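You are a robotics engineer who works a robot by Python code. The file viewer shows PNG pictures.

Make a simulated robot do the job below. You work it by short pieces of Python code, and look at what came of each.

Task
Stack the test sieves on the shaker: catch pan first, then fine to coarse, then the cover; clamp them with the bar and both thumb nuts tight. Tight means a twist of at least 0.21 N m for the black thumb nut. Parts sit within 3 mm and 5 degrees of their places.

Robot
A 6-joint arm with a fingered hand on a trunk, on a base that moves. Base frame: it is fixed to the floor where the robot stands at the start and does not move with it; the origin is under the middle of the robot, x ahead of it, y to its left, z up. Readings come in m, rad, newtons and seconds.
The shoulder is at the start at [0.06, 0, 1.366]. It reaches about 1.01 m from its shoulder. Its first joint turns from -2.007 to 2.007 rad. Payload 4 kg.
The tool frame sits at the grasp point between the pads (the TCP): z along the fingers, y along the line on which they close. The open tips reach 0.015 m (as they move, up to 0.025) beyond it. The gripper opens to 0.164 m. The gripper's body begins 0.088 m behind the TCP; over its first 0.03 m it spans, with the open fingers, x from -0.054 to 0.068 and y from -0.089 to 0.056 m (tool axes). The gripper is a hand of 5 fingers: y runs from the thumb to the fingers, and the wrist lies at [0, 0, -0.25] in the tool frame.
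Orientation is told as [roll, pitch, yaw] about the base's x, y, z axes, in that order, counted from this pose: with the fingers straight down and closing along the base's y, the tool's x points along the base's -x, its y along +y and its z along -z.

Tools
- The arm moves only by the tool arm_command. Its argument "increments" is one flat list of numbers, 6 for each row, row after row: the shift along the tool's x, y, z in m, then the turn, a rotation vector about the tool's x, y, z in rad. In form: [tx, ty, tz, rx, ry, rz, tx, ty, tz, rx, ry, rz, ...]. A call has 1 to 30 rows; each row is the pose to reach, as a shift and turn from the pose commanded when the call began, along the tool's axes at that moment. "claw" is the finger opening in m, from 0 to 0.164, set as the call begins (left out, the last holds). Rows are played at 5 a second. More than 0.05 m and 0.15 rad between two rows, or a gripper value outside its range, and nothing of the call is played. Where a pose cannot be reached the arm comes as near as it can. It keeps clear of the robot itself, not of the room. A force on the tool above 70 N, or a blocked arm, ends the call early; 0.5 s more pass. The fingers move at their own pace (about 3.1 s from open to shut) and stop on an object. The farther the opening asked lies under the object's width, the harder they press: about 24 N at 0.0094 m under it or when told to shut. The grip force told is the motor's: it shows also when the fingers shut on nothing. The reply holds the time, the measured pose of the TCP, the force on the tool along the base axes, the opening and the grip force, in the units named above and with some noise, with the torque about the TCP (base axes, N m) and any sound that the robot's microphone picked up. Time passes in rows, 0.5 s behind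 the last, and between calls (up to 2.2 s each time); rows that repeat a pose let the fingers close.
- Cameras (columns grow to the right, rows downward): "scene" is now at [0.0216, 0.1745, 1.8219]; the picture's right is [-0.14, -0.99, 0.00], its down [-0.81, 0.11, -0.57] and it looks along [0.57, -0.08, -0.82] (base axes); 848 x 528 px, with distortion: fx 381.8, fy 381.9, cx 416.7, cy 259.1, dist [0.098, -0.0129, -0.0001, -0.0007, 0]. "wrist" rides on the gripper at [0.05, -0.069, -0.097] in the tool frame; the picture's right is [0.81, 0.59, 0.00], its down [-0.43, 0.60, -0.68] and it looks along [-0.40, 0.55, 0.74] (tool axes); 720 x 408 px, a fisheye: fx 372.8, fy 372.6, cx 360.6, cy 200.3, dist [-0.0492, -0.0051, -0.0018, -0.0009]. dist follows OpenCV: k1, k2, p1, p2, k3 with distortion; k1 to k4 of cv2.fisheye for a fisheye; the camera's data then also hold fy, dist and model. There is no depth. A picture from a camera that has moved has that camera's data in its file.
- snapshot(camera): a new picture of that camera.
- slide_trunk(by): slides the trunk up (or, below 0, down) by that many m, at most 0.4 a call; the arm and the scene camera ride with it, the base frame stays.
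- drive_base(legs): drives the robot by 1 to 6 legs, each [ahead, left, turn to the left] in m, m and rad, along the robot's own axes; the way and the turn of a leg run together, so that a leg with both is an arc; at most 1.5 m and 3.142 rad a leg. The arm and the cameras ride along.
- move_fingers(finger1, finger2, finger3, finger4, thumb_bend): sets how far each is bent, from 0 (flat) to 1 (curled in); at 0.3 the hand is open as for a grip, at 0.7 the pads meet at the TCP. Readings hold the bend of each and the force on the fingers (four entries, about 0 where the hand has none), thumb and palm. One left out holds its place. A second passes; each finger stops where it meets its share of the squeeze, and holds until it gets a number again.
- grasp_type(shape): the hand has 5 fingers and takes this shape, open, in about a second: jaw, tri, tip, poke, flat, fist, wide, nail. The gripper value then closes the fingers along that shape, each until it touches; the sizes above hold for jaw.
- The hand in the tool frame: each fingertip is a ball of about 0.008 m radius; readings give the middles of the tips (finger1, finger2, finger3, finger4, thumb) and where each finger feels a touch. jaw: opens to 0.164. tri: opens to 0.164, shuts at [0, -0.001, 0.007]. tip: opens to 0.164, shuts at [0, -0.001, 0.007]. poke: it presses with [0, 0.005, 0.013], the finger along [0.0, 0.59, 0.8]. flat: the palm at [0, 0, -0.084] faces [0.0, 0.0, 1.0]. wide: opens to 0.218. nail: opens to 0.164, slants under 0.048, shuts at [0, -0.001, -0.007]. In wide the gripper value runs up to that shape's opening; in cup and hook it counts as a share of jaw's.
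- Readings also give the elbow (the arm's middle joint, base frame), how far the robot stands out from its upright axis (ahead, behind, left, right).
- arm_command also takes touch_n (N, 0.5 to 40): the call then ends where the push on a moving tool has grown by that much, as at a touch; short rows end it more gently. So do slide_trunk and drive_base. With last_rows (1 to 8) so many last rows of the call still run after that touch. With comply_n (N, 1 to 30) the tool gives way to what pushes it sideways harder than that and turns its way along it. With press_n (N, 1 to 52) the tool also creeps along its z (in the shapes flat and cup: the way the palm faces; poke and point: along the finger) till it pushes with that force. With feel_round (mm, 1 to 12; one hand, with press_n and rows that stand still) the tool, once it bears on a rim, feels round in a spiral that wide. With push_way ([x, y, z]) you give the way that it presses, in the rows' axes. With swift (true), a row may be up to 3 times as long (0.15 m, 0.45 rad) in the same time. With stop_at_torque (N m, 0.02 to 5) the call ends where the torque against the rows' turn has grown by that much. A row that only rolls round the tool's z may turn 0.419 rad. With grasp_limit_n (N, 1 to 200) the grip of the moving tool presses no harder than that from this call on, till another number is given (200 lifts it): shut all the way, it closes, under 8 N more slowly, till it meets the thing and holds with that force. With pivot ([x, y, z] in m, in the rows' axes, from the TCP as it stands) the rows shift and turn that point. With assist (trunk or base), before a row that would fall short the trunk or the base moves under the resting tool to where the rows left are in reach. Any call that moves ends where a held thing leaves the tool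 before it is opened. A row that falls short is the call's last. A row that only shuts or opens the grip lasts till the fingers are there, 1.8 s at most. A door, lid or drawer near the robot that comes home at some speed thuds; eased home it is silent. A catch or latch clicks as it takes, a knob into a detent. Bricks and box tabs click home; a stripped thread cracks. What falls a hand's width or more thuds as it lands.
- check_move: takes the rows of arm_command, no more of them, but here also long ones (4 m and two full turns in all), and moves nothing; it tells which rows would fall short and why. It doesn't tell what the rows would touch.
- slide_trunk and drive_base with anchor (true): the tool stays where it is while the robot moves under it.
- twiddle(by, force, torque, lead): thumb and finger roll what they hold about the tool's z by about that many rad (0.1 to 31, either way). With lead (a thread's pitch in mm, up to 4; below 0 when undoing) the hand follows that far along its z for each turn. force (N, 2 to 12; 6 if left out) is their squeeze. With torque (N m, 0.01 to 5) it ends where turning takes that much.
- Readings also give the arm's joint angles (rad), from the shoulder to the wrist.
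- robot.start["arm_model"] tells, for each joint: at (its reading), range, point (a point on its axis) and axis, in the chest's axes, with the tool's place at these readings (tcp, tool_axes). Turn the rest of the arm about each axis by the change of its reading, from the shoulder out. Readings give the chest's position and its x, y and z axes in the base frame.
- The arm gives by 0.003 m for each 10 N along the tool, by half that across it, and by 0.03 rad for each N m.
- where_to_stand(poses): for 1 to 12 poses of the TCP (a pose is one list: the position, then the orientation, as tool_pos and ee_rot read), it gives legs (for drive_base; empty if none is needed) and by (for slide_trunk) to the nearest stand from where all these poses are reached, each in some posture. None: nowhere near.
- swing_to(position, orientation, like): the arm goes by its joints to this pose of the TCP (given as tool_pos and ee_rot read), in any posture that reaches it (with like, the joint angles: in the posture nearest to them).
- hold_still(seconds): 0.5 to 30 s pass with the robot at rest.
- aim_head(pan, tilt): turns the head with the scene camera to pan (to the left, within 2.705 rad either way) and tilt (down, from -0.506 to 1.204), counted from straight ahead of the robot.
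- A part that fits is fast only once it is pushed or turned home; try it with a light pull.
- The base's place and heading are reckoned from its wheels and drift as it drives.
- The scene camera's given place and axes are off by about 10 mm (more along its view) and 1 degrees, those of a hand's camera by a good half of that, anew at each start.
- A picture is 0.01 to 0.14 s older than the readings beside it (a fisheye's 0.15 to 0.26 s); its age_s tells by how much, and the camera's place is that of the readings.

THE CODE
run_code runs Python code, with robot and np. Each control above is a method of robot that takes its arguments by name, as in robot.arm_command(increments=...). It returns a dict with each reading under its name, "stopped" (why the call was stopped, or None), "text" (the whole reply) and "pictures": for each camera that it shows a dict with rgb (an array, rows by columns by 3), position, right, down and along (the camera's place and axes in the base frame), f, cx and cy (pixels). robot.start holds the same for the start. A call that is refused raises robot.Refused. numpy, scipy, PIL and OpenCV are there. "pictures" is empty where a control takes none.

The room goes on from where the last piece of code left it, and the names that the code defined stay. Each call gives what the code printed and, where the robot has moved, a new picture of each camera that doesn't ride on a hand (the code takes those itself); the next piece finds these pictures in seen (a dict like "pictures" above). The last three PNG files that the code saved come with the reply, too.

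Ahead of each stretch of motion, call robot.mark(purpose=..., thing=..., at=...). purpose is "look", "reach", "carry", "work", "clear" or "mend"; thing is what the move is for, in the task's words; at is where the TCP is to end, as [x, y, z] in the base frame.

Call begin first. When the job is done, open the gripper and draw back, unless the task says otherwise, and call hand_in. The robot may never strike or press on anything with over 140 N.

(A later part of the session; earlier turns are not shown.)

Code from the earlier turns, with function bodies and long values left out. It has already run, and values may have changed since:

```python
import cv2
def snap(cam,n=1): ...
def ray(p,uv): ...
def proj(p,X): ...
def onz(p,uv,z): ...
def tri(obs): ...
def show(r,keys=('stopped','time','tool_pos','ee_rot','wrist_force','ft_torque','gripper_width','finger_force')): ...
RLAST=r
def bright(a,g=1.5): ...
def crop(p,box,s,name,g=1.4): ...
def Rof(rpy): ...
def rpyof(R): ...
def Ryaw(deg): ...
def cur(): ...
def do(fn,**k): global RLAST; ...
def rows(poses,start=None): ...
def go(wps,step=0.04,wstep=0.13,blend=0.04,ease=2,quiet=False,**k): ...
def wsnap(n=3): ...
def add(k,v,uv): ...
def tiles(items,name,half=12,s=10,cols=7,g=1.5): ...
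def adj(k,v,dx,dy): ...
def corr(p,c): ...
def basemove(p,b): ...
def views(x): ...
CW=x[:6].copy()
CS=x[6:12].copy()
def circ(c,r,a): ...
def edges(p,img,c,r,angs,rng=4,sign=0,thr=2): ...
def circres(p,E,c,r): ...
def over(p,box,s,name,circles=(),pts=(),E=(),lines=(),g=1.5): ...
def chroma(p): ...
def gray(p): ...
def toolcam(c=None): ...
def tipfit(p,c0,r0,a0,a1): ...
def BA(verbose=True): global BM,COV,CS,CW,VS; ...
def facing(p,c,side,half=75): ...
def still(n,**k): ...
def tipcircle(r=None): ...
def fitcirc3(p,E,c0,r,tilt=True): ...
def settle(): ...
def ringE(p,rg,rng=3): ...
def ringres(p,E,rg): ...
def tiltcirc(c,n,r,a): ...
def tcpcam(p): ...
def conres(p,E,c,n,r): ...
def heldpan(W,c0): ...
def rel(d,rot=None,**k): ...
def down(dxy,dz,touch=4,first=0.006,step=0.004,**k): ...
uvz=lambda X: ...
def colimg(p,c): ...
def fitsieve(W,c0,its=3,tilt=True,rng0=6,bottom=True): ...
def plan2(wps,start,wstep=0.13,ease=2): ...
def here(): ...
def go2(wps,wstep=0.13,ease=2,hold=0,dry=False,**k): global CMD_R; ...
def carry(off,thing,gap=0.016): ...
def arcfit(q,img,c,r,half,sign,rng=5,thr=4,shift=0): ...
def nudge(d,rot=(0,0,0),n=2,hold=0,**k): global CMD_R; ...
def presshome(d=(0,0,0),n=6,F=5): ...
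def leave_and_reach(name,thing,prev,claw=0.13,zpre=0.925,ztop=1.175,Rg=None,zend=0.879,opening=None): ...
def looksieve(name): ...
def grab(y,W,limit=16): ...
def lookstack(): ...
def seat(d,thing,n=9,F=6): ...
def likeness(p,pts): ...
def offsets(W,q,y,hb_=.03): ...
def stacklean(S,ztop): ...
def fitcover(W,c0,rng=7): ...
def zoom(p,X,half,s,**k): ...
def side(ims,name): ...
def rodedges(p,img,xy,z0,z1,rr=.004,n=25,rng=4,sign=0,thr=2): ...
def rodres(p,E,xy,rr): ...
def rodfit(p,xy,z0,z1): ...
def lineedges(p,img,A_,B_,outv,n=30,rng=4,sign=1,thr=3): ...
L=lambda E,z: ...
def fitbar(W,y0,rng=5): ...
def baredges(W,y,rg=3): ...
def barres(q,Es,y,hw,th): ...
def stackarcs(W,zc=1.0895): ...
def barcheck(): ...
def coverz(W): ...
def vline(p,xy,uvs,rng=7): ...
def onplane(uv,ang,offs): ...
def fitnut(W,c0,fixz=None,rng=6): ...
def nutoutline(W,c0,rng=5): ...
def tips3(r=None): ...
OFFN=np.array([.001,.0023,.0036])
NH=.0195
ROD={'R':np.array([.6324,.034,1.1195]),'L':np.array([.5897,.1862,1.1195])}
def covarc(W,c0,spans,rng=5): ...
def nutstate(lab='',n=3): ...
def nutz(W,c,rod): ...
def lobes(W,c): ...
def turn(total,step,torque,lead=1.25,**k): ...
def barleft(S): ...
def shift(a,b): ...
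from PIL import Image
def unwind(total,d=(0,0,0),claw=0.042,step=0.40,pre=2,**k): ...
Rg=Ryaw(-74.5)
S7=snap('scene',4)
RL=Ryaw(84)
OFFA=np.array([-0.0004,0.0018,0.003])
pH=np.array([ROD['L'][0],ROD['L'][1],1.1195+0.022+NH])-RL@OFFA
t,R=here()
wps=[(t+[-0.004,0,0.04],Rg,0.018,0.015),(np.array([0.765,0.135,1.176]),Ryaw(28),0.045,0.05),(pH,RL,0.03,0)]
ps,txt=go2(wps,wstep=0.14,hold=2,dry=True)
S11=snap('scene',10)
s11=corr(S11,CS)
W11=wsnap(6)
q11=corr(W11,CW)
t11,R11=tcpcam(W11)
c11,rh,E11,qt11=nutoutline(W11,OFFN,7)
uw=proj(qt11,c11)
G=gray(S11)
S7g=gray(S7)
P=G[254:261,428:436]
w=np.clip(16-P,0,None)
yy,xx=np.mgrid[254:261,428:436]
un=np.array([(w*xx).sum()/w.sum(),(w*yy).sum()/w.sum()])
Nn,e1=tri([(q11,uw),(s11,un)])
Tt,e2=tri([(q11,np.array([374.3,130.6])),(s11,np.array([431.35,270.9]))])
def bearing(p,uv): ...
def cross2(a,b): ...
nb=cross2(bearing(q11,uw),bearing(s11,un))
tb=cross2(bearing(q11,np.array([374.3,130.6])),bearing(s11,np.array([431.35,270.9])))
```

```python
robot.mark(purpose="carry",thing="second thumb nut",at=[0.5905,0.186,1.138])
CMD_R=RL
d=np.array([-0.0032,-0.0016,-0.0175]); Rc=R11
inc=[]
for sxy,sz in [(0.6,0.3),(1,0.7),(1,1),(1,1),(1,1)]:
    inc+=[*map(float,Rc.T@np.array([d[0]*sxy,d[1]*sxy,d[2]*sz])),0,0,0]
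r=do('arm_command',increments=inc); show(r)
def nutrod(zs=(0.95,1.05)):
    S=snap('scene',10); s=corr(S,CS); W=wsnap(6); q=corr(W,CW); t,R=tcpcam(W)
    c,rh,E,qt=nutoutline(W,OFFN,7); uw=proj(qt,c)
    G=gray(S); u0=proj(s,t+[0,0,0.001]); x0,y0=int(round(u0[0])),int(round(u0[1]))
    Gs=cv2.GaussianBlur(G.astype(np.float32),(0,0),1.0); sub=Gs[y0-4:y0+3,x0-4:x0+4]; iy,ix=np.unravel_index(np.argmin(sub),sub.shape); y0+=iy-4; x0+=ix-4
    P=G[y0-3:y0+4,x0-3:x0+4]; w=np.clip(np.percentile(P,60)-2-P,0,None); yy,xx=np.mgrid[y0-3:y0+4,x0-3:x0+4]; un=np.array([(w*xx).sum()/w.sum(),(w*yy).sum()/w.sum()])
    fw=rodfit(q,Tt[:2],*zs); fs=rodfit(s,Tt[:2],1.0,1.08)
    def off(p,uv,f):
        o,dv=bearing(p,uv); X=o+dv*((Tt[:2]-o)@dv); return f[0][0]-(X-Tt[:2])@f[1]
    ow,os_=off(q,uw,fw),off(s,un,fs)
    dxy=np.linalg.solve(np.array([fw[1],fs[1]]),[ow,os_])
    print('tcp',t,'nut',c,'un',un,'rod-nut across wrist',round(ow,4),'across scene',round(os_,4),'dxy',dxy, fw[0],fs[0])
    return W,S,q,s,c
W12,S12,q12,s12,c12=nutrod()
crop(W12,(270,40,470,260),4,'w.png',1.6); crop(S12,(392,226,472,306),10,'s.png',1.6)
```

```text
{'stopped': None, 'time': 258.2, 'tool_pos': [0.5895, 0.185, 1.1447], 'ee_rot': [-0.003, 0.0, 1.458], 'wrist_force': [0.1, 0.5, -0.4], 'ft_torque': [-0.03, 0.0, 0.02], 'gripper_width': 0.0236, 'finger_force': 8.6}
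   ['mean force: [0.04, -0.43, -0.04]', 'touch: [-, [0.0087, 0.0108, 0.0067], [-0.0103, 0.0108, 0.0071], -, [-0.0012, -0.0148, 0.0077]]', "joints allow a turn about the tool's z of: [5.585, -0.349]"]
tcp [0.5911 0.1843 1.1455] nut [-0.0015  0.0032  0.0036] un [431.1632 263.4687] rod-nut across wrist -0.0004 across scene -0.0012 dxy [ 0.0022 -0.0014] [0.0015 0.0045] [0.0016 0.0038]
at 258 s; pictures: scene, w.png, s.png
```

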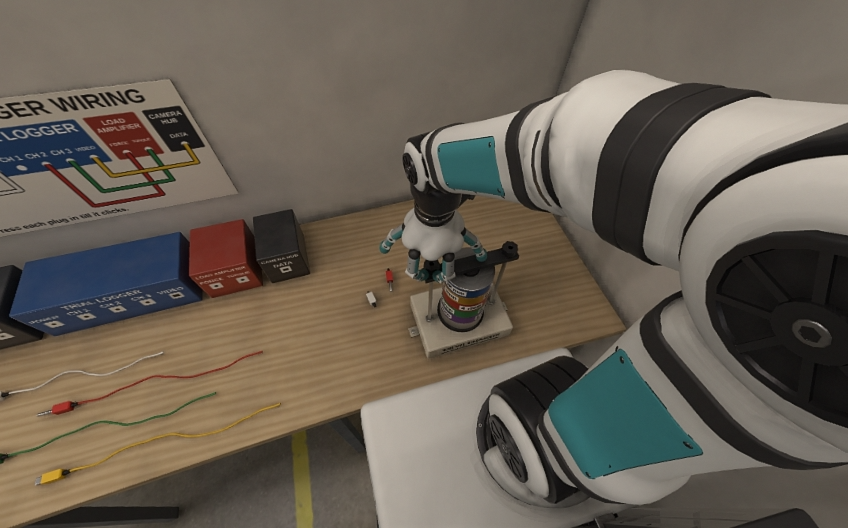

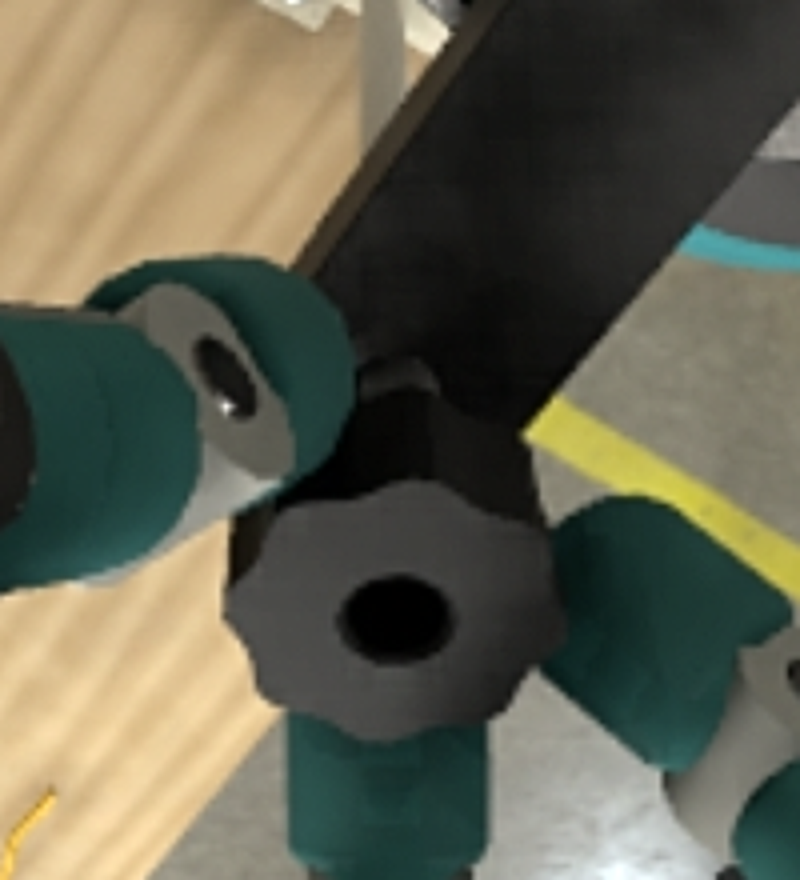

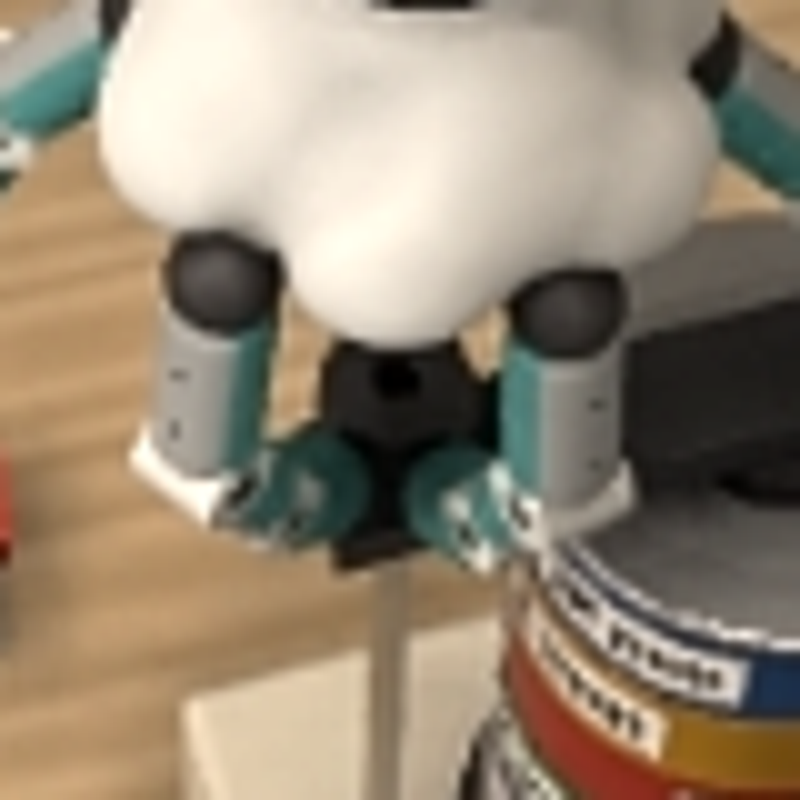

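```python
t,R=here(); dd=[*map(float,R.T@np.array([0.0006,-0.0006,0])),0,0,0]
r=do('arm_command',increments=dd*8,press_n=3,comply_n=1); show(r); print(r['finger forces'])
W13,S13,q13,s13,c13=nutrod()
crop(W13,(270,40,470,260),4,'w.png',1.6); crop(S13,(392,226,472,306),10,'s.png',1.6)
```

```text
{'stopped': None, 'time': 260.0, 'tool_pos': [0.59, 0.1855, 1.1377], 'ee_rot': [-0.003, 0.002, 1.458], 'wrist_force': [-0.8, 0.0, -0.1], 'ft_torque': [-0.02, 0.03, 0.04], 'gripper_width': 0.0236, 'finger_force': 5.5}
   ['mean force: [-0.11, 0.12, -0.05]', 'touch: [-, [0.0087, 0.0111, 0.0068], [-0.0103, 0.0113, 0.0074], -, [0.0003, -0.0152, 0.0066]]', "joints allow a turn about the tool's z of: [5.585, -0.349]"]
[0.1, 4.2, 3.9, 0.0, 5.9, 0.0]
tcp [0.5917 0.1836 1.1371] nut [-0.0016  0.0028  0.0036] un [431.4104 265.4479] rod-nut across wrist -0.0009 across scene -0.0007 dxy [ 0.0023 -0.0009] [0.0009 0.0051] [0.0015 0.0038]
at 260 s; pictures: scene, w.png, s.png
```

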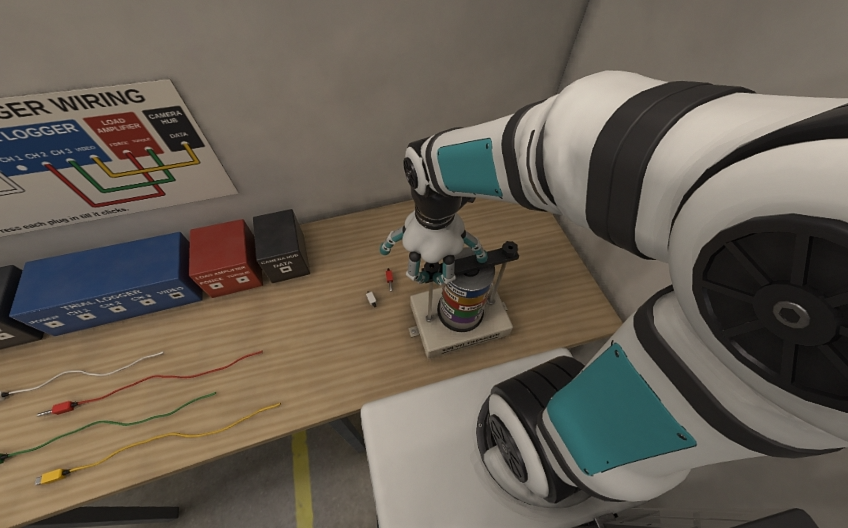

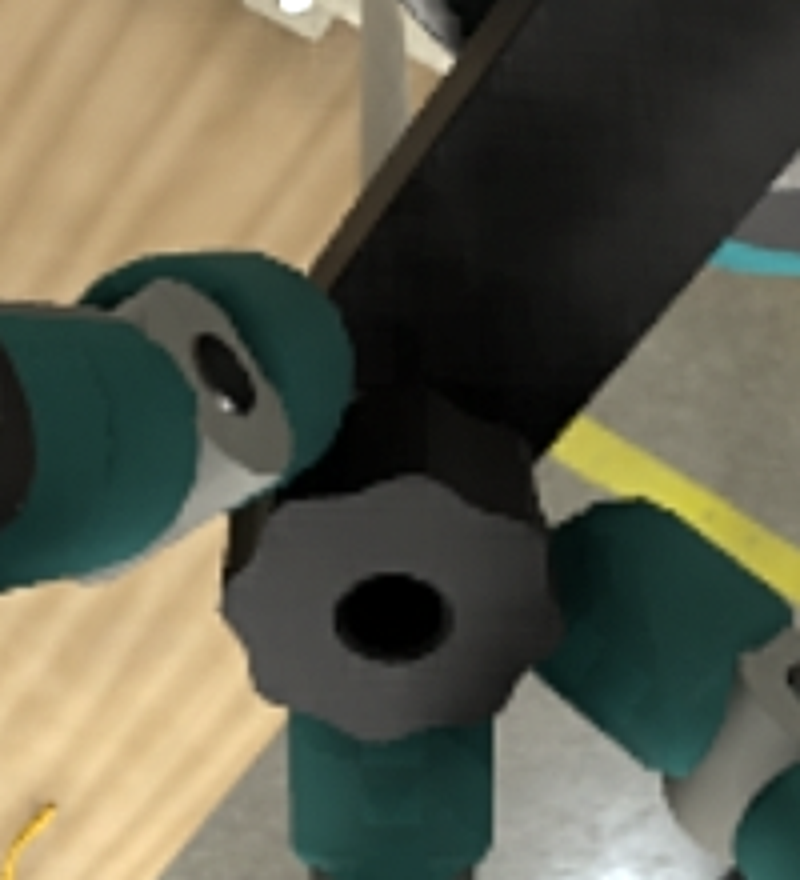

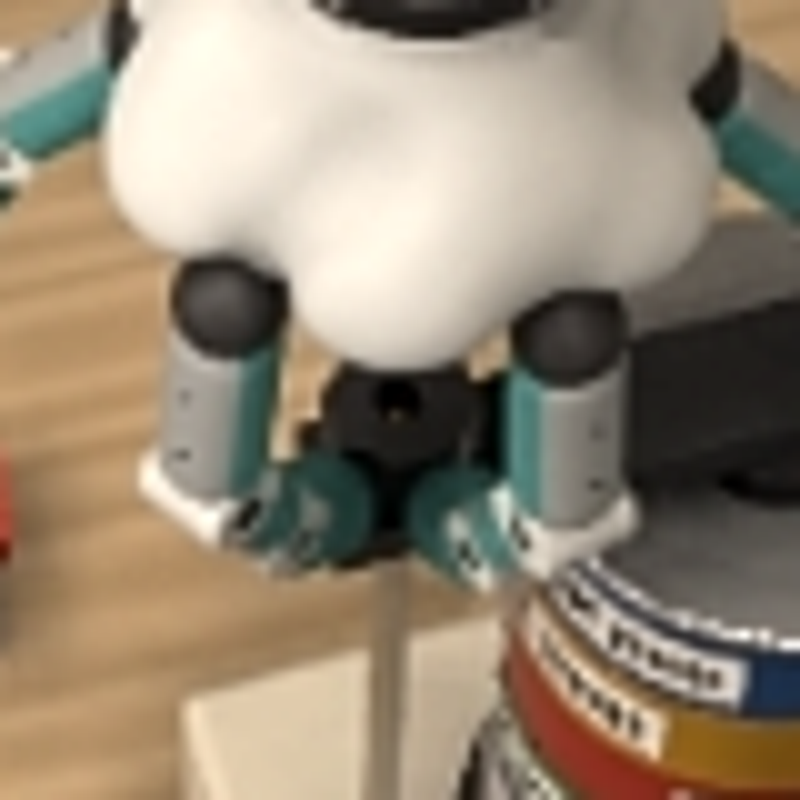

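```python
r=do('arm_command',increments=[0.]*6*6,press_n=3,comply_n=1); show(r); print(r['finger forces'])
W14,S14,q14,s14,c14=nutrod()
crop(W14,(270,40,470,260),4,'w.png',1.6); crop(S14,(392,226,472,306),10,'s.png',1.6)
```

```text
{'stopped': None, 'time': 261.4, 'tool_pos': [0.5894, 0.1861, 1.1348], 'ee_rot': [-0.003, 0.0, 1.456], 'wrist_force': [-0.6, -0.4, 1.4], 'ft_torque': [-0.01, -0.02, -0.01], 'gripper_width': 0.024, 'finger_force': 8.1}
   ['mean force: [-0.83, -0.62, 1.64]', 'touch: [-, [0.0094, 0.0103, 0.0068], [-0.0094, 0.0106, 0.0066], -, [-0.0004, -0.0151, 0.0074]]', "joints allow a turn about the tool's z of: [5.585, -0.349]"]
[0.0, 5.4, 4.9, 0.0, 8.5, 0.0]
tcp [0.5907 0.1847 1.1351] nut [-0.0016  0.0037  0.0036] un [431.3397 266.1764] rod-nut across wrist -0.0003 across scene -0.0005 dxy [ 0.0011 -0.0006] [0.0018 0.0036] [0.0016 0.0038]
at 261 s; pictures: scene, w.png, s.png
```

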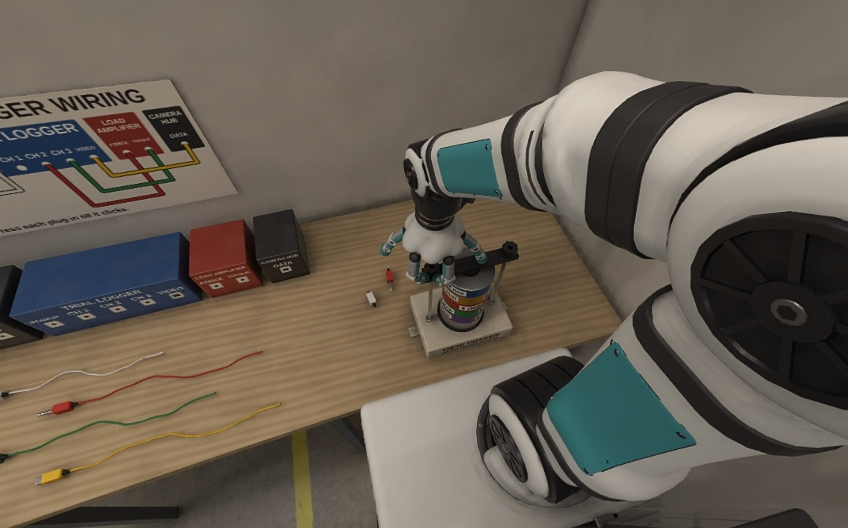

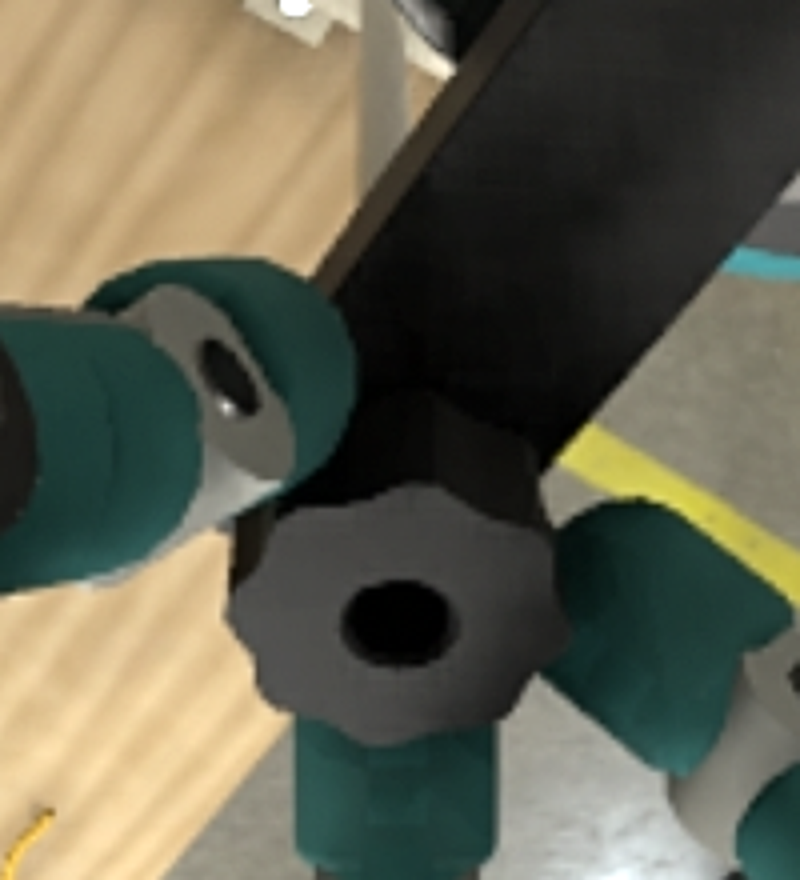

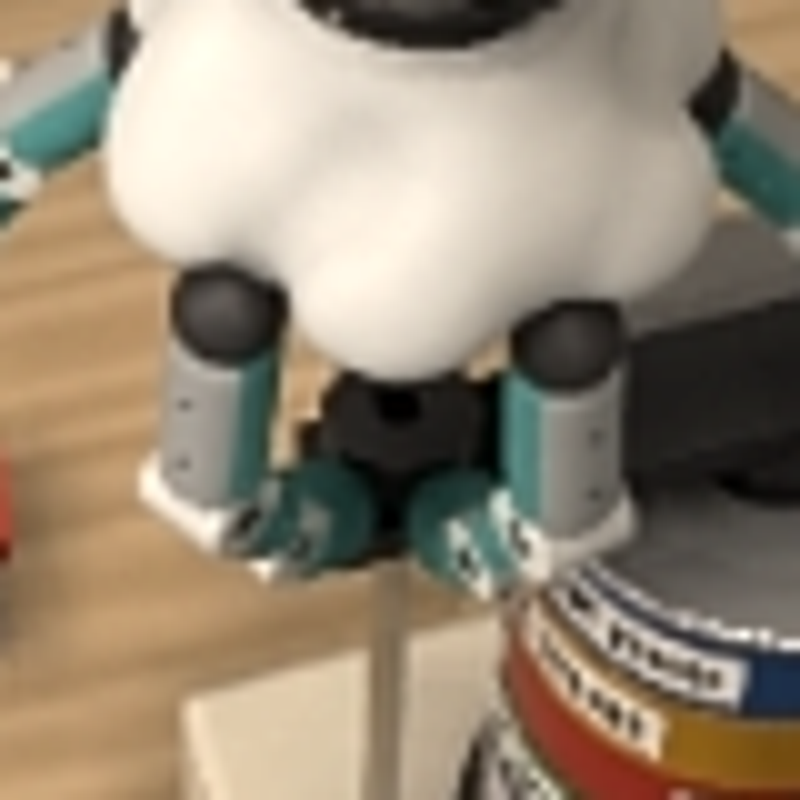

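```python
robot.mark(purpose="work",thing="second thumb nut (run it down the left rod)",at=[0.590,0.186,1.133])
CMD_R=None
print(lobes(W14,c14))
st=np.r_[0.08,0.15,0.2,0.24,np.full(16,0.28),0.2,0.1]; a=np.cumsum(st); print(a[-1])
j0=RLAST['joint angles'][6]
r=do('arm_command',increments=[float(x) for ai in a for x in(0,0,0,0,0,ai)],press_n=2.5,stop_at_torque=0.1); show(r); print('turned',r['joint angles'][6]-j0,r['finger forces'])
W15,c15,E15,qt15=nutstate('turned'); print(lobes(W15,c15)); S15=snap('scene',6)
crop(W15,(270,40,470,260),4,'w.png',1.6); crop(S15,(392,216,532,326),7,'s.png',1.6)
```

```text
(np.float64(-0.035), np.float64(0.00084))
5.450000000000003
{'stopped': None, 'time': 266.5, 'tool_pos': [0.5895, 0.1852, 1.1341], 'ee_rot': [0.001, 0.002, 2.295], 'wrist_force': [-1.4, -0.1, 1.5], 'ft_torque': [-0.01, -0.03, 0.03], 'gripper_width': 0.0238, 'finger_force': 7.6}
   ['touch: [-, [0.0092, 0.0109, 0.0067], [-0.0098, 0.0133, 0.0064], -, [-0.0022, -0.0151, 0.0067]]', "joints allow a turn about the tool's z of: [0.175, -5.76]"]
turned 5.447 [0.0, 4.1, 5.8, 0.0, 7.3, 0.0]
turned tcp [0.5909 0.1855 1.1331] [-0.002   0.0048  2.2932] nut [-0.0023  0.003   0.0036] 0.0051
(np.float64(-0.113), np.float64(0.0008))
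at 266 s; pictures: scene, w.png, s.png
```

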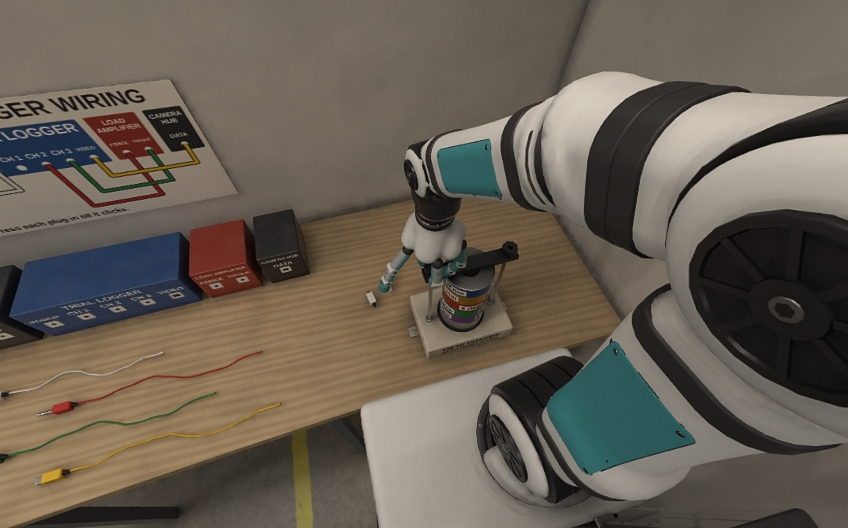

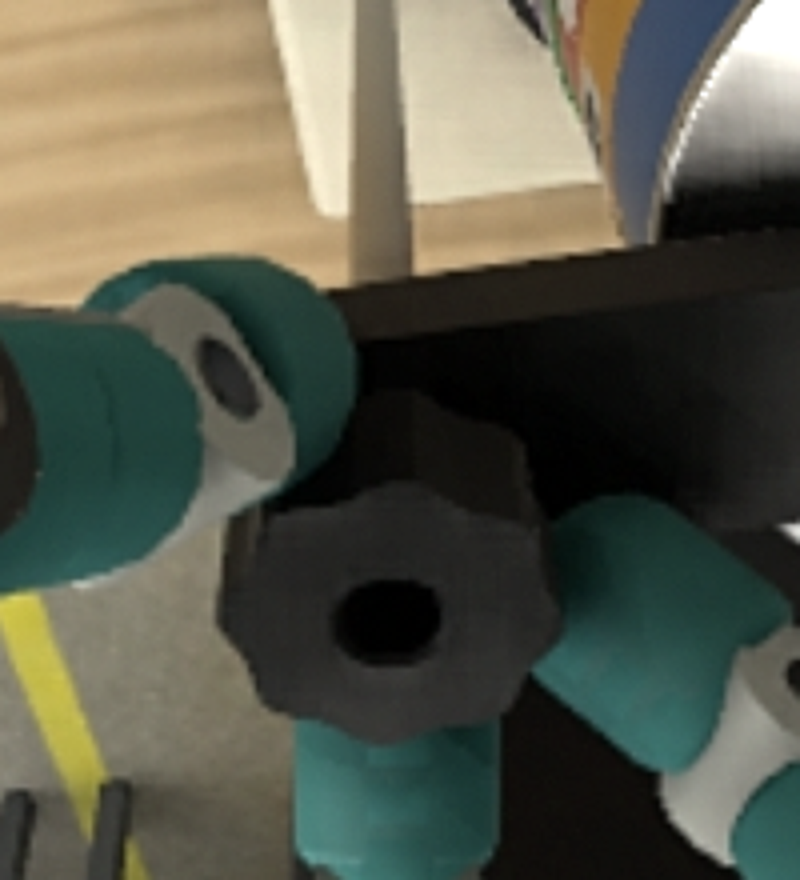

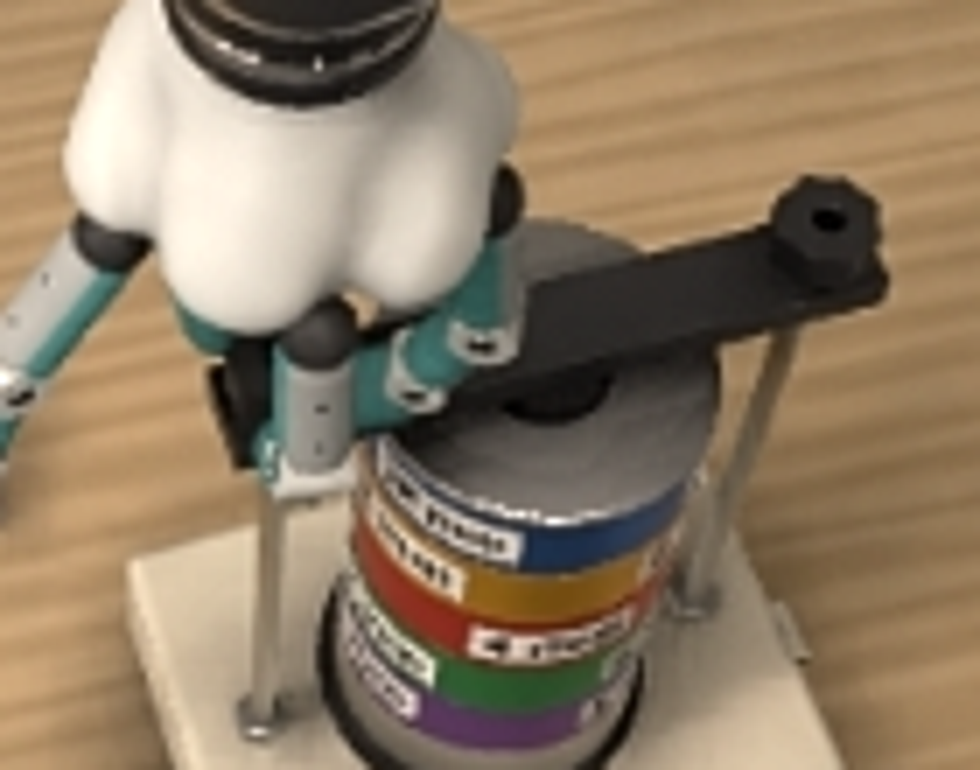

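```python
robot.mark(purpose="reach",thing="second thumb nut (wind the wrist back for a new grip)",at=[0.590,0.186,1.134])
r=unwind(5.6,(0,0,0.0005)); print(r['joint angles'])
W16,c16,E16,qt16=nutstate('open'); print(lobes(W16,c16)); S16=snap('scene',6)
crop(W16,(270,40,470,260),4,'w.png',1.6); crop(S16,(392,216,532,326),7,'s.png',1.6)
```

```text
{'stopped': None, 'time': 271.5, 'tool_pos': [0.5899, 0.1857, 1.134], 'ee_rot': [-0.003, 0.003, 1.61], 'wrist_force': [-0.5, -0.1, 0.5], 'ft_torque': [-0.01, 0.01, 0.0], 'gripper_width': 0.0398, 'finger_force': 0.0}
   ["joints allow a turn about the tool's z of: [5.76, -0.175]"]
[-0.138, -0.14, 0.0, 2.456, -0.002, 0.822, -2.784]
open tcp [0.5914 0.1849 1.1337] [-0.0034  0.0004  1.6103] nut [-0.0013  0.0047  0.0036] 0.0052
(np.float64(0.002), np.float64(0.00077))
at 272 s; pictures: scene, w.png, s.png
```

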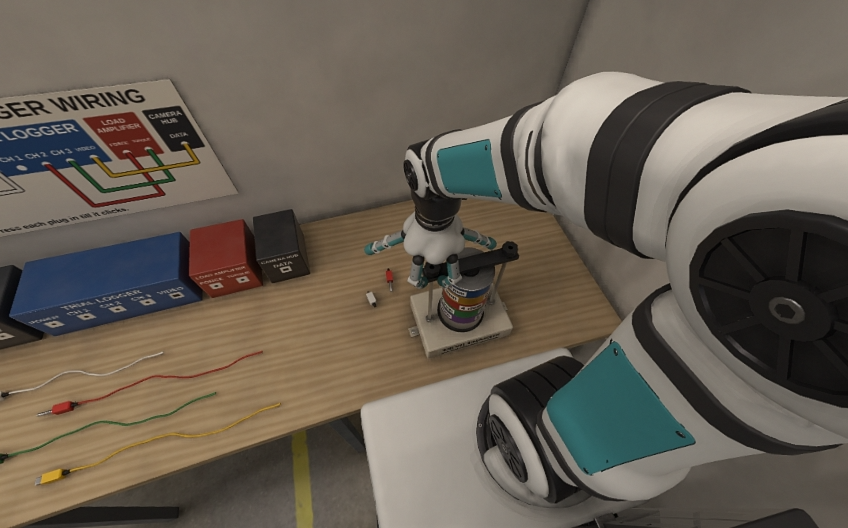

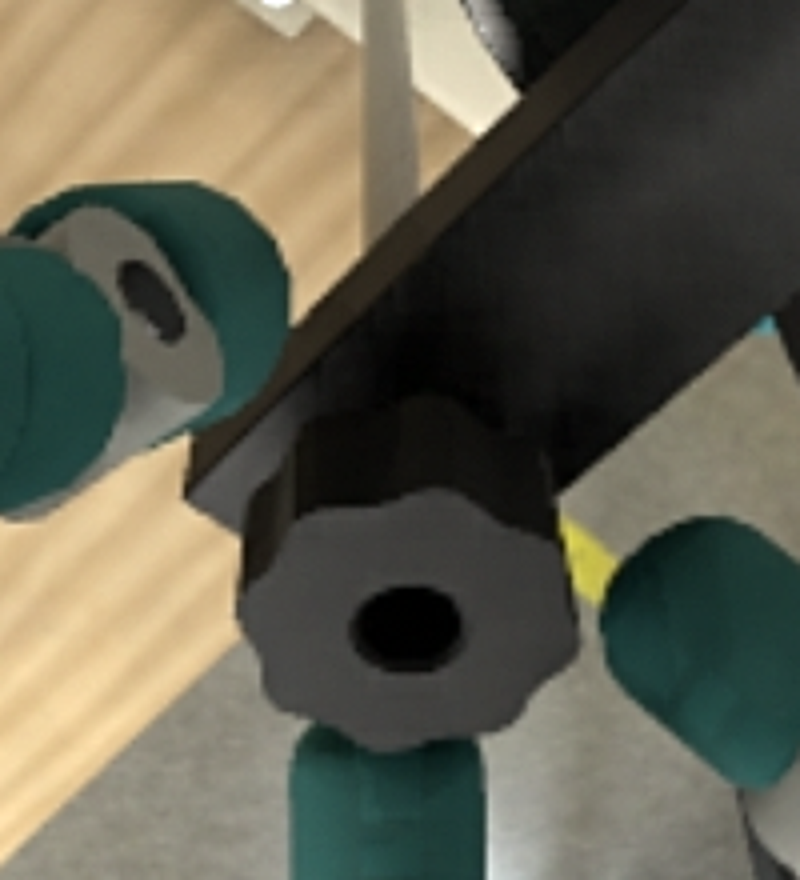

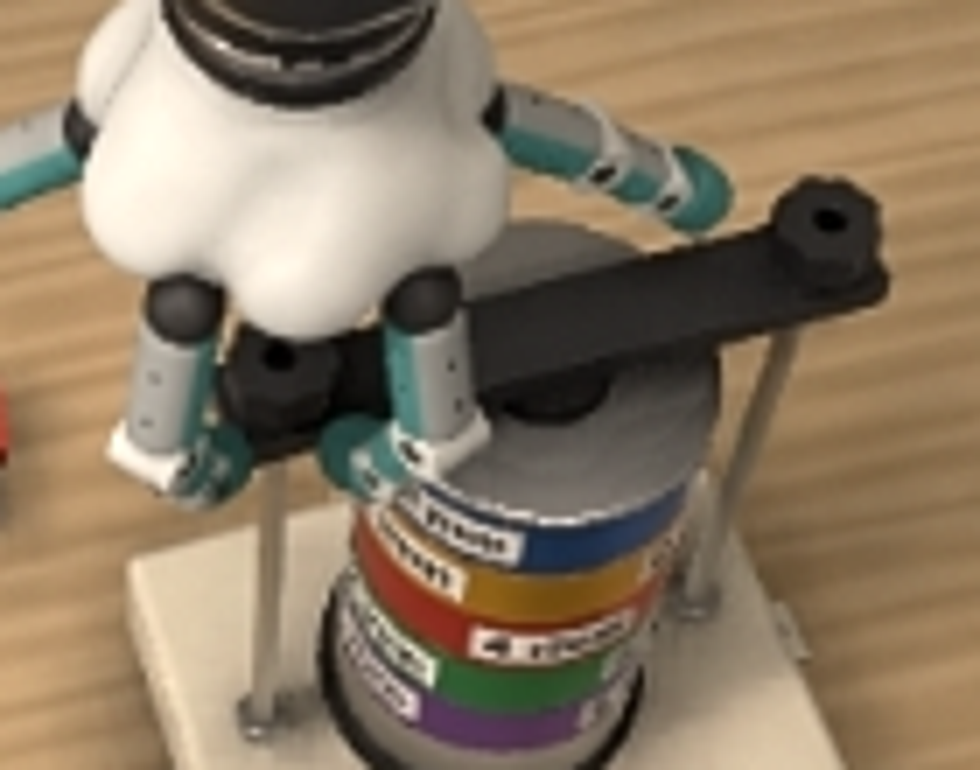

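```python
robot.mark(purpose="work",thing="second thumb nut (run it down the left rod)",at=[0.590,0.186,1.133])
r=do('arm_command',increments=[0,0.0004,0,0,0,0, 0,0.0007,0,0,0,0, 0,0.0007,0,0,0,0],claw=0.012,grasp_limit_n=10); show(r); print(r['finger forces'])
if r['finger_force']<6:
    r=still(1); show(r); print(r['finger forces'])
W17,c17,E17,qt17=nutstate('gripped'); print(lobes(W17,c17))
if r['finger_force']>6:
    r=turn(5.6,0.28,0.12,lead=1.1)
    W18,c18,E18,qt18=nutstate('turned'); print(lobes(W18,c18)); S18=snap('scene',6)
    crop(W18,(270,40,470,260),4,'w.png',1.6); crop(S18,(392,216,532,326),7,'s.png',1.6)
```

```text
{'stopped': None, 'time': 273.2, 'tool_pos': [0.5892, 0.1847, 1.1328], 'ee_rot': [-0.003, 0.003, 1.608], 'wrist_force': [1.1, 1.9, 0.1], 'ft_torque': [0.01, -0.02, 0.01], 'gripper_width': 0.0261, 'finger_force': 10.5}
   ['touch: [-, [0.009, 0.0102, 0.0063], [-0.0101, 0.0112, 0.0061], -, [0.0, -0.015, 0.006]]', "joints allow a turn about the tool's z of: [5.76, -0.175]"]
[0.1, 5.0, 5.1, 0.1, 9.6, 0.0]
gripped tcp [0.5905 0.1853 1.1339] [-0.004  -0.      1.6095] nut [-0.0027  0.0046  0.0036] 0.0053
(np.float64(-0.009), np.float64(0.00077))
{'stopped': None, 'time': 277.8, 'tool_pos': [0.5897, 0.1847, 1.1321], 'ee_rot': [0.002, 0.0, 2.293], 'wrist_force': [0.3, -0.3, -1.0], 'ft_torque': [-0.03, 0.01, -0.01], 'gripper_width': 0.0253, 'finger_force': 10.7}
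   ['touch: [-, [0.0095, 0.0112, 0.006], [-0.0102, 0.0106, 0.0068], -, [0.0, -0.015, 0.0062]]', "joints allow a turn about the tool's z of: [0.175, -5.76]"]
turned 5.595 [0.0, 5.1, 5.5, 0.0, 9.2, 0.0]
turned tcp [0.5908 0.1837 1.1326] [0.0016 0.     2.2934] nut [-0.0024  0.0036  0.0036] 0.0051
(np.float64(-0.047), np.float64(0.0007))
at 278 s; pictures: scene, w.png, s.png
```

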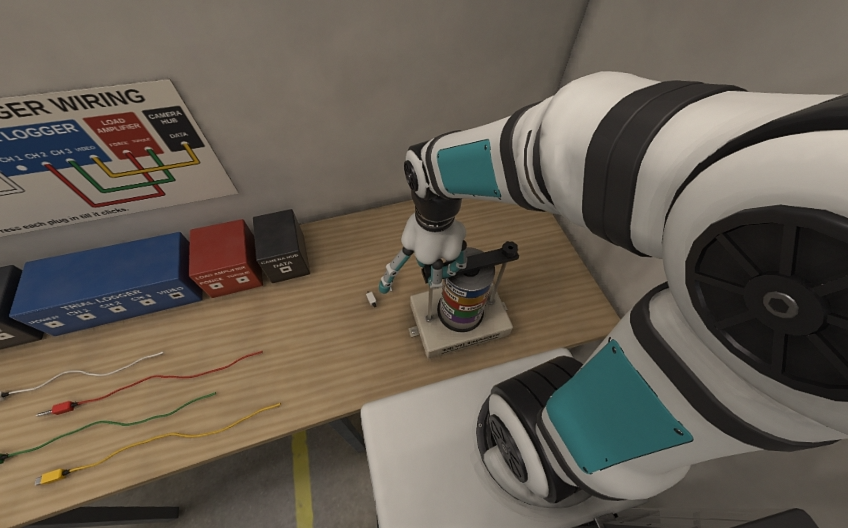

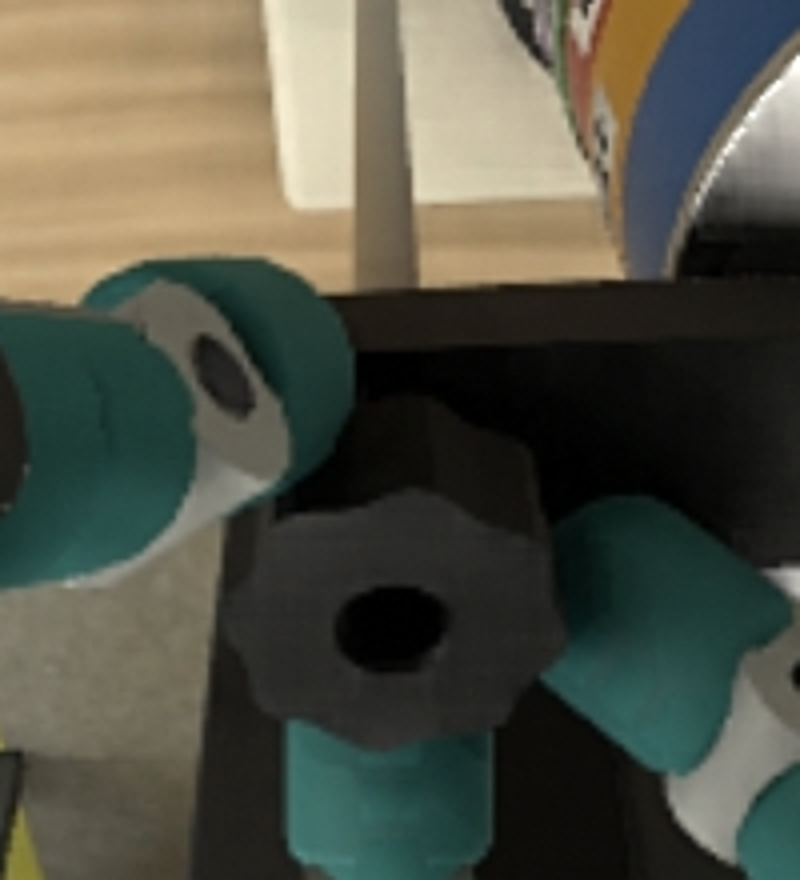

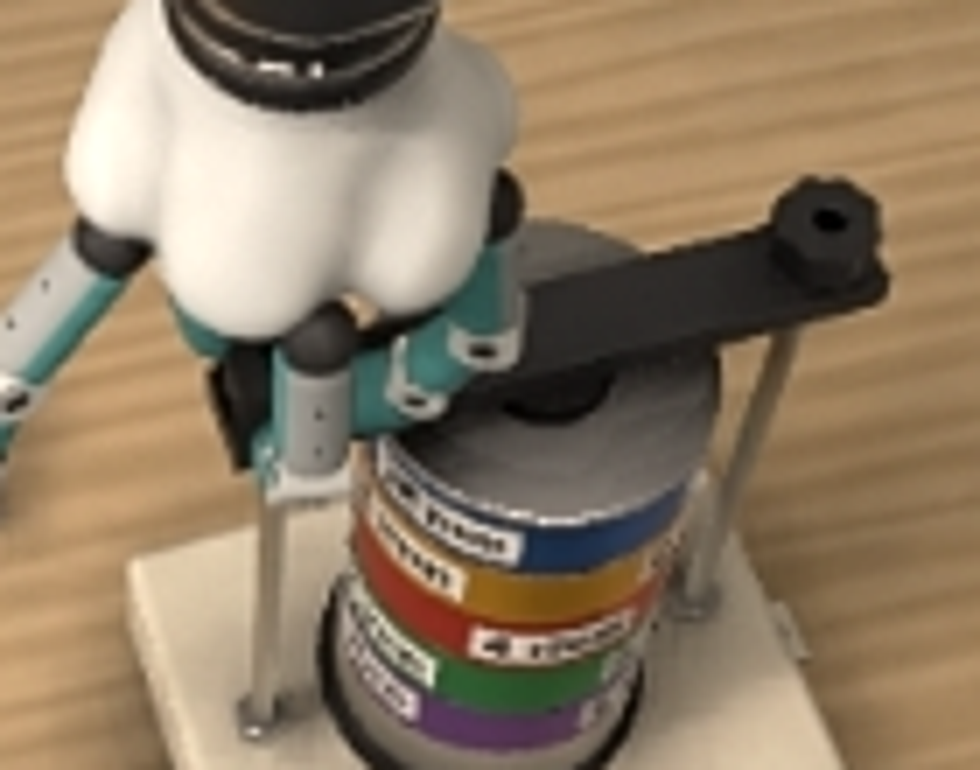

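```python
robot.mark(purpose="reach",thing="second thumb nut (wind the wrist back for a new grip)",at=[0.590,0.186,1.133])
r=unwind(5.4,(0,0.0004,0.0003))
W19,c19,E19,qt19=nutstate('open')
if not r['stopped'] and np.linalg.norm(c19[:2]-[-0.0015,0.0035])<0.003:
    robot.mark(purpose="work",thing="second thumb nut (run it down to the bar)",at=[0.590,0.186,1.132])
    r=do('arm_command',increments=[0.]*18,claw=0.012,grasp_limit_n=10); show(r); print(r['finger forces'])
    if r['finger_force']<6:
        r=still(1); show(r); print(r['finger forces'])
    W20,c20,E20,qt20=nutstate('gripped'); print(lobes(W20,c20))
    if r['finger_force']>6:
        r=turn(5.4,0.25,0.12,lead=1.1)
        W21,c21,E21,qt21=nutstate('turned'); print(lobes(W21,c21)); S21=snap('scene',6)
        crop(W21,(270,40,470,260),4,'w.png',1.6); crop(S21,(392,216,532,326),7,'s.png',1.6)
```

```text
{'stopped': None, 'time': 282.6, 'tool_pos': [0.5894, 0.185, 1.1342], 'ee_rot': [0.0, -0.001, 1.411], 'wrist_force': [0.6, 0.0, 0.4], 'ft_torque': [0.0, 0.0, -0.03], 'gripper_width': 0.0394, 'finger_force': 0.2}
   ["joints allow a turn about the tool's z of: [5.585, -0.349]"]
open tcp [0.59   0.1857 1.1323] [-0.0026  0.0012  1.412 ] nut [-0.0013  0.0034  0.0036] 0.0052
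{'stopped': None, 'time': 284.3, 'tool_pos': [0.589, 0.185, 1.1338], 'ee_rot': [0.0, 0.0, 1.405], 'wrist_force': [-1.6, 0.0, -0.8], 'ft_torque': [0.01, 0.07, -0.05], 'gripper_width': 0.0235, 'finger_force': 9.8}
   ['mean force: [-0.9, -0.14, 0.34]', 'touch: [-, [0.0085, 0.0108, 0.0073], [-0.0093, 0.0115, 0.0077], -, [-0.0014, -0.0144, 0.0056]]', "joints allow a turn about the tool's z of: [5.585, -0.349]"]
[0.0, 5.8, 8.0, 0.1, 9.1, 0.0]
gripped tcp [0.5908 0.1852 1.1324] [-0.0012 -0.0011  1.4062] nut [-0.0017  0.0037  0.0036] 0.0053
(np.float64(-0.098), np.float64(0.00081))
{'stopped': 'stopped in row 19: the torque grew by the amount asked; the commanded pose is now the measured one', 'time': 288.6, 'tool_pos': [0.5902, 0.1861, 1.1316], 'ee_rot': [-0.003, -0.001, -2.863], 'wrist_force': [1.6, -1.1, -0.3], 'ft_torque': [-0.05, 0.01, 0.16], 'gripper_width': 0.0224, 'finger_force': 9.5}
   ['touch: [-, [0.0077, 0.011, 0.0067], [-0.0088, 0.0132, 0.009], -, [0.0002, -0.0134, 0.0056]]', "joints allow a turn about the tool's z of: [1.222, -4.712]", 'stopped in row 19: the torque grew by the amount asked; the commanded pose is now the measured one']
turned 4.263 [0.0, 5.4, 10.0, 0.1, 9.2, 0.0]
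turned tcp [0.5906 0.1858 1.1334] [-0.0017  0.0008 -2.8607] nut [-0.0021  0.003   0.0036] 0.0047
(np.float64(0.275), np.float64(0.0007))
at 289 s; pictures: scene, w.png, s.png
```

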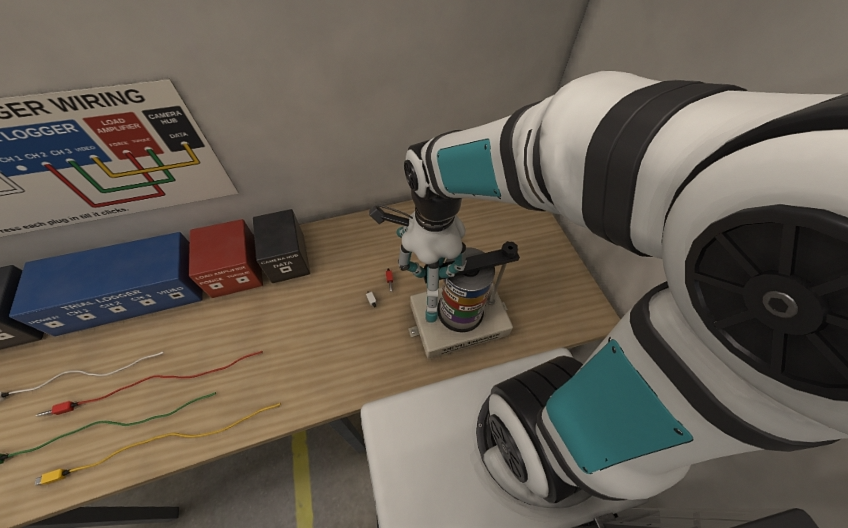

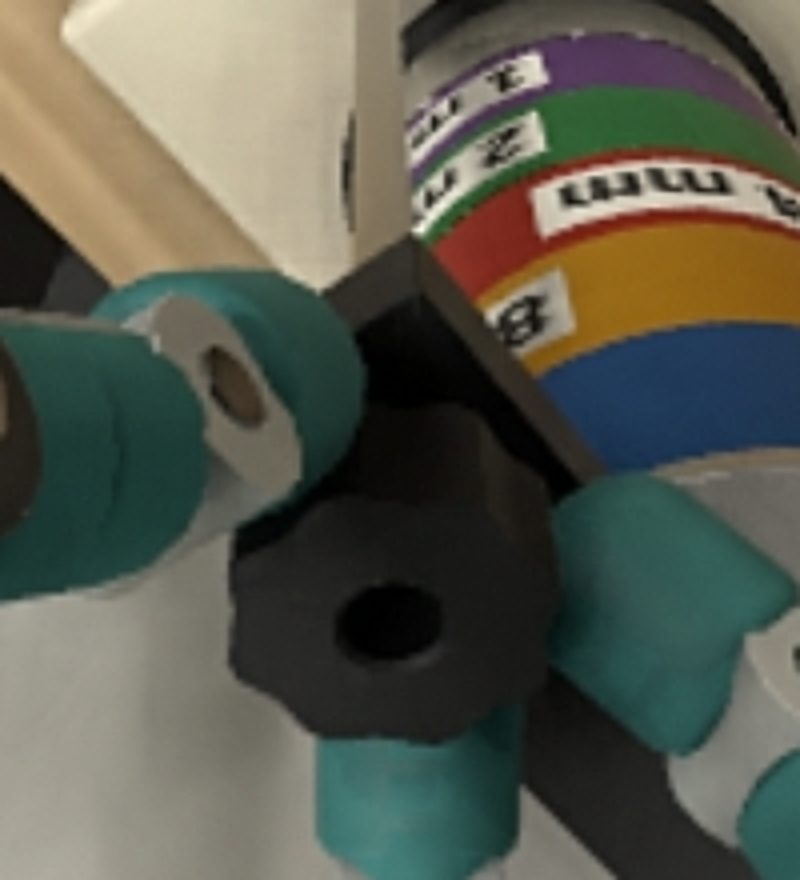

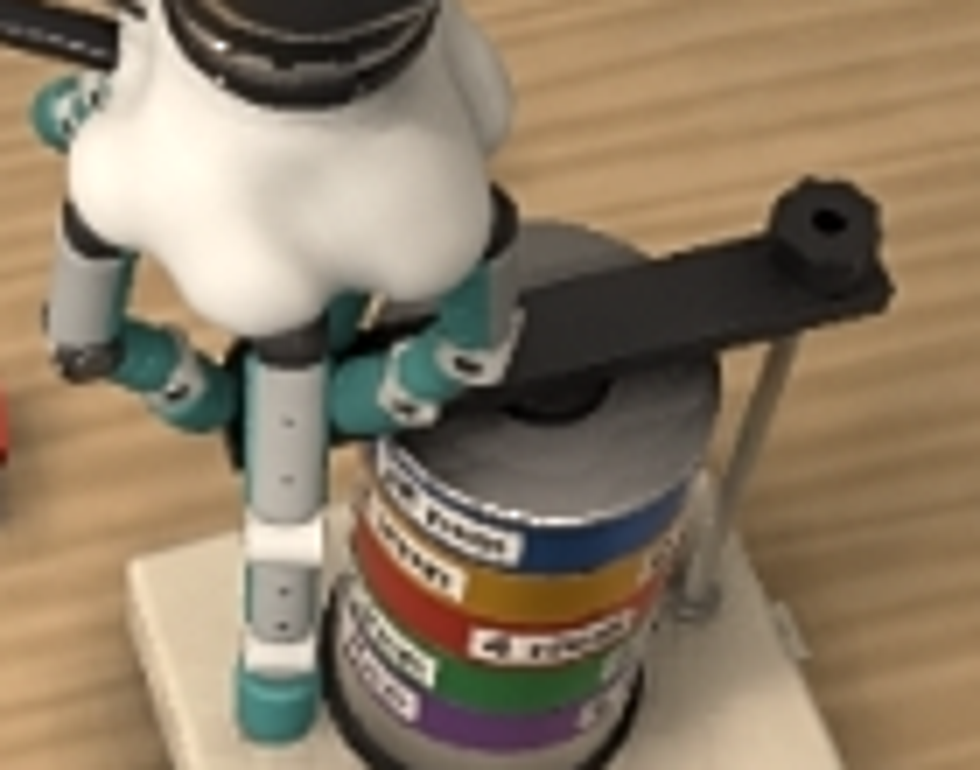

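```python
robot.mark(purpose="work",thing="second thumb nut (tighten on the left rod)",at=[0.590,0.186,1.132])
j0=RLAST['joint angles'][6]
a=np.r_[0,0.01,0.03+0.035*np.arange(18)]
r=do('arm_command',increments=[float(x) for ai in a for x in (0,0,0,0,0,ai)],claw=0.010,grasp_limit_n=20,stop_at_torque=0.15); show(r)
print('turned',r['joint angles'][6]-j0,r['finger forces'])
W22,c22,E22,qt22=nutstate('tight'); print(lobes(W22,c22)); S22=snap('scene',6)
def pair(Sa,Sb,box,s,name,g=1.8):
    a=Image.fromarray(bright(Sa['rgb'],g)).crop(box); b=Image.fromarray(bright(Sb['rgb'],g)).crop(box); w,h=a.width*s,a.height*s
    im=Image.new('RGB',(2*w,h)); im.paste(a.resize((w,h),Image.BICUBIC),(0,0)); im.paste(b.resize((w,h),Image.BICUBIC),(w,0)); im.save(name)
pair(S18,S22,(470,230,530,290),12,'s.png',2.0)
crop(W22,(270,40,470,260),4,'w.png',1.6)
f=lambda S,b: gray(S)[b[1]:b[3],b[0]:b[2]].astype(np.float32)
for nm,b in [('bar near right',(478,246,496,268)),('nutB',(502,238,520,250)),('shaker',(470,320,515,345)),('stack',(445,296,485,322))]:
    print(nm,shift(f(S18,b),f(S21,b)),shift(f(S18,b),f(S22,b)))
```

```text
{'stopped': 'stopped in row 7: the torque grew by the amount asked; the commanded pose is now the measured one', 'time': 291.3, 'tool_pos': [0.5906, 0.186, 1.1311], 'ee_rot': [0.005, -0.001, -3.007], 'wrist_force': [1.3, -1.6, -0.5], 'ft_torque': [0.01, -0.01, 0.25], 'gripper_width': 0.0233, 'finger_force': 20.2}
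   ['touch: [-, [0.0077, 0.0114, 0.0063], [-0.0075, 0.0137, 0.0082], -, [-0.0001, -0.0146, 0.0058]]', "joints allow a turn about the tool's z of: [1.047, -4.712]", 'stopped in row 7: the torque grew by the amount asked; the commanded pose is now the measured one']
turned 0.14900000000000002 [0.1, 11.1, 15.0, 0.0, 17.7, 0.0]
tight tcp [0.5924 0.1865 1.1325] [ 0.0028 -0.0034 -3.0054] nut [-0.003   0.0029  0.0036] 0.0047
(np.float64(0.267), np.float64(0.00072))
bar near right [0.3726 0.6581] [0.6057 0.6876]
nutB [-0.0449  0.1625] [0.0438 0.2988]
shaker [0.0709 0.0769] [0.1386 0.1246]
stack [-0.0209  0.0686] [0.021  0.2031]
at 291 s; pictures: scene, s.png, w.png
```

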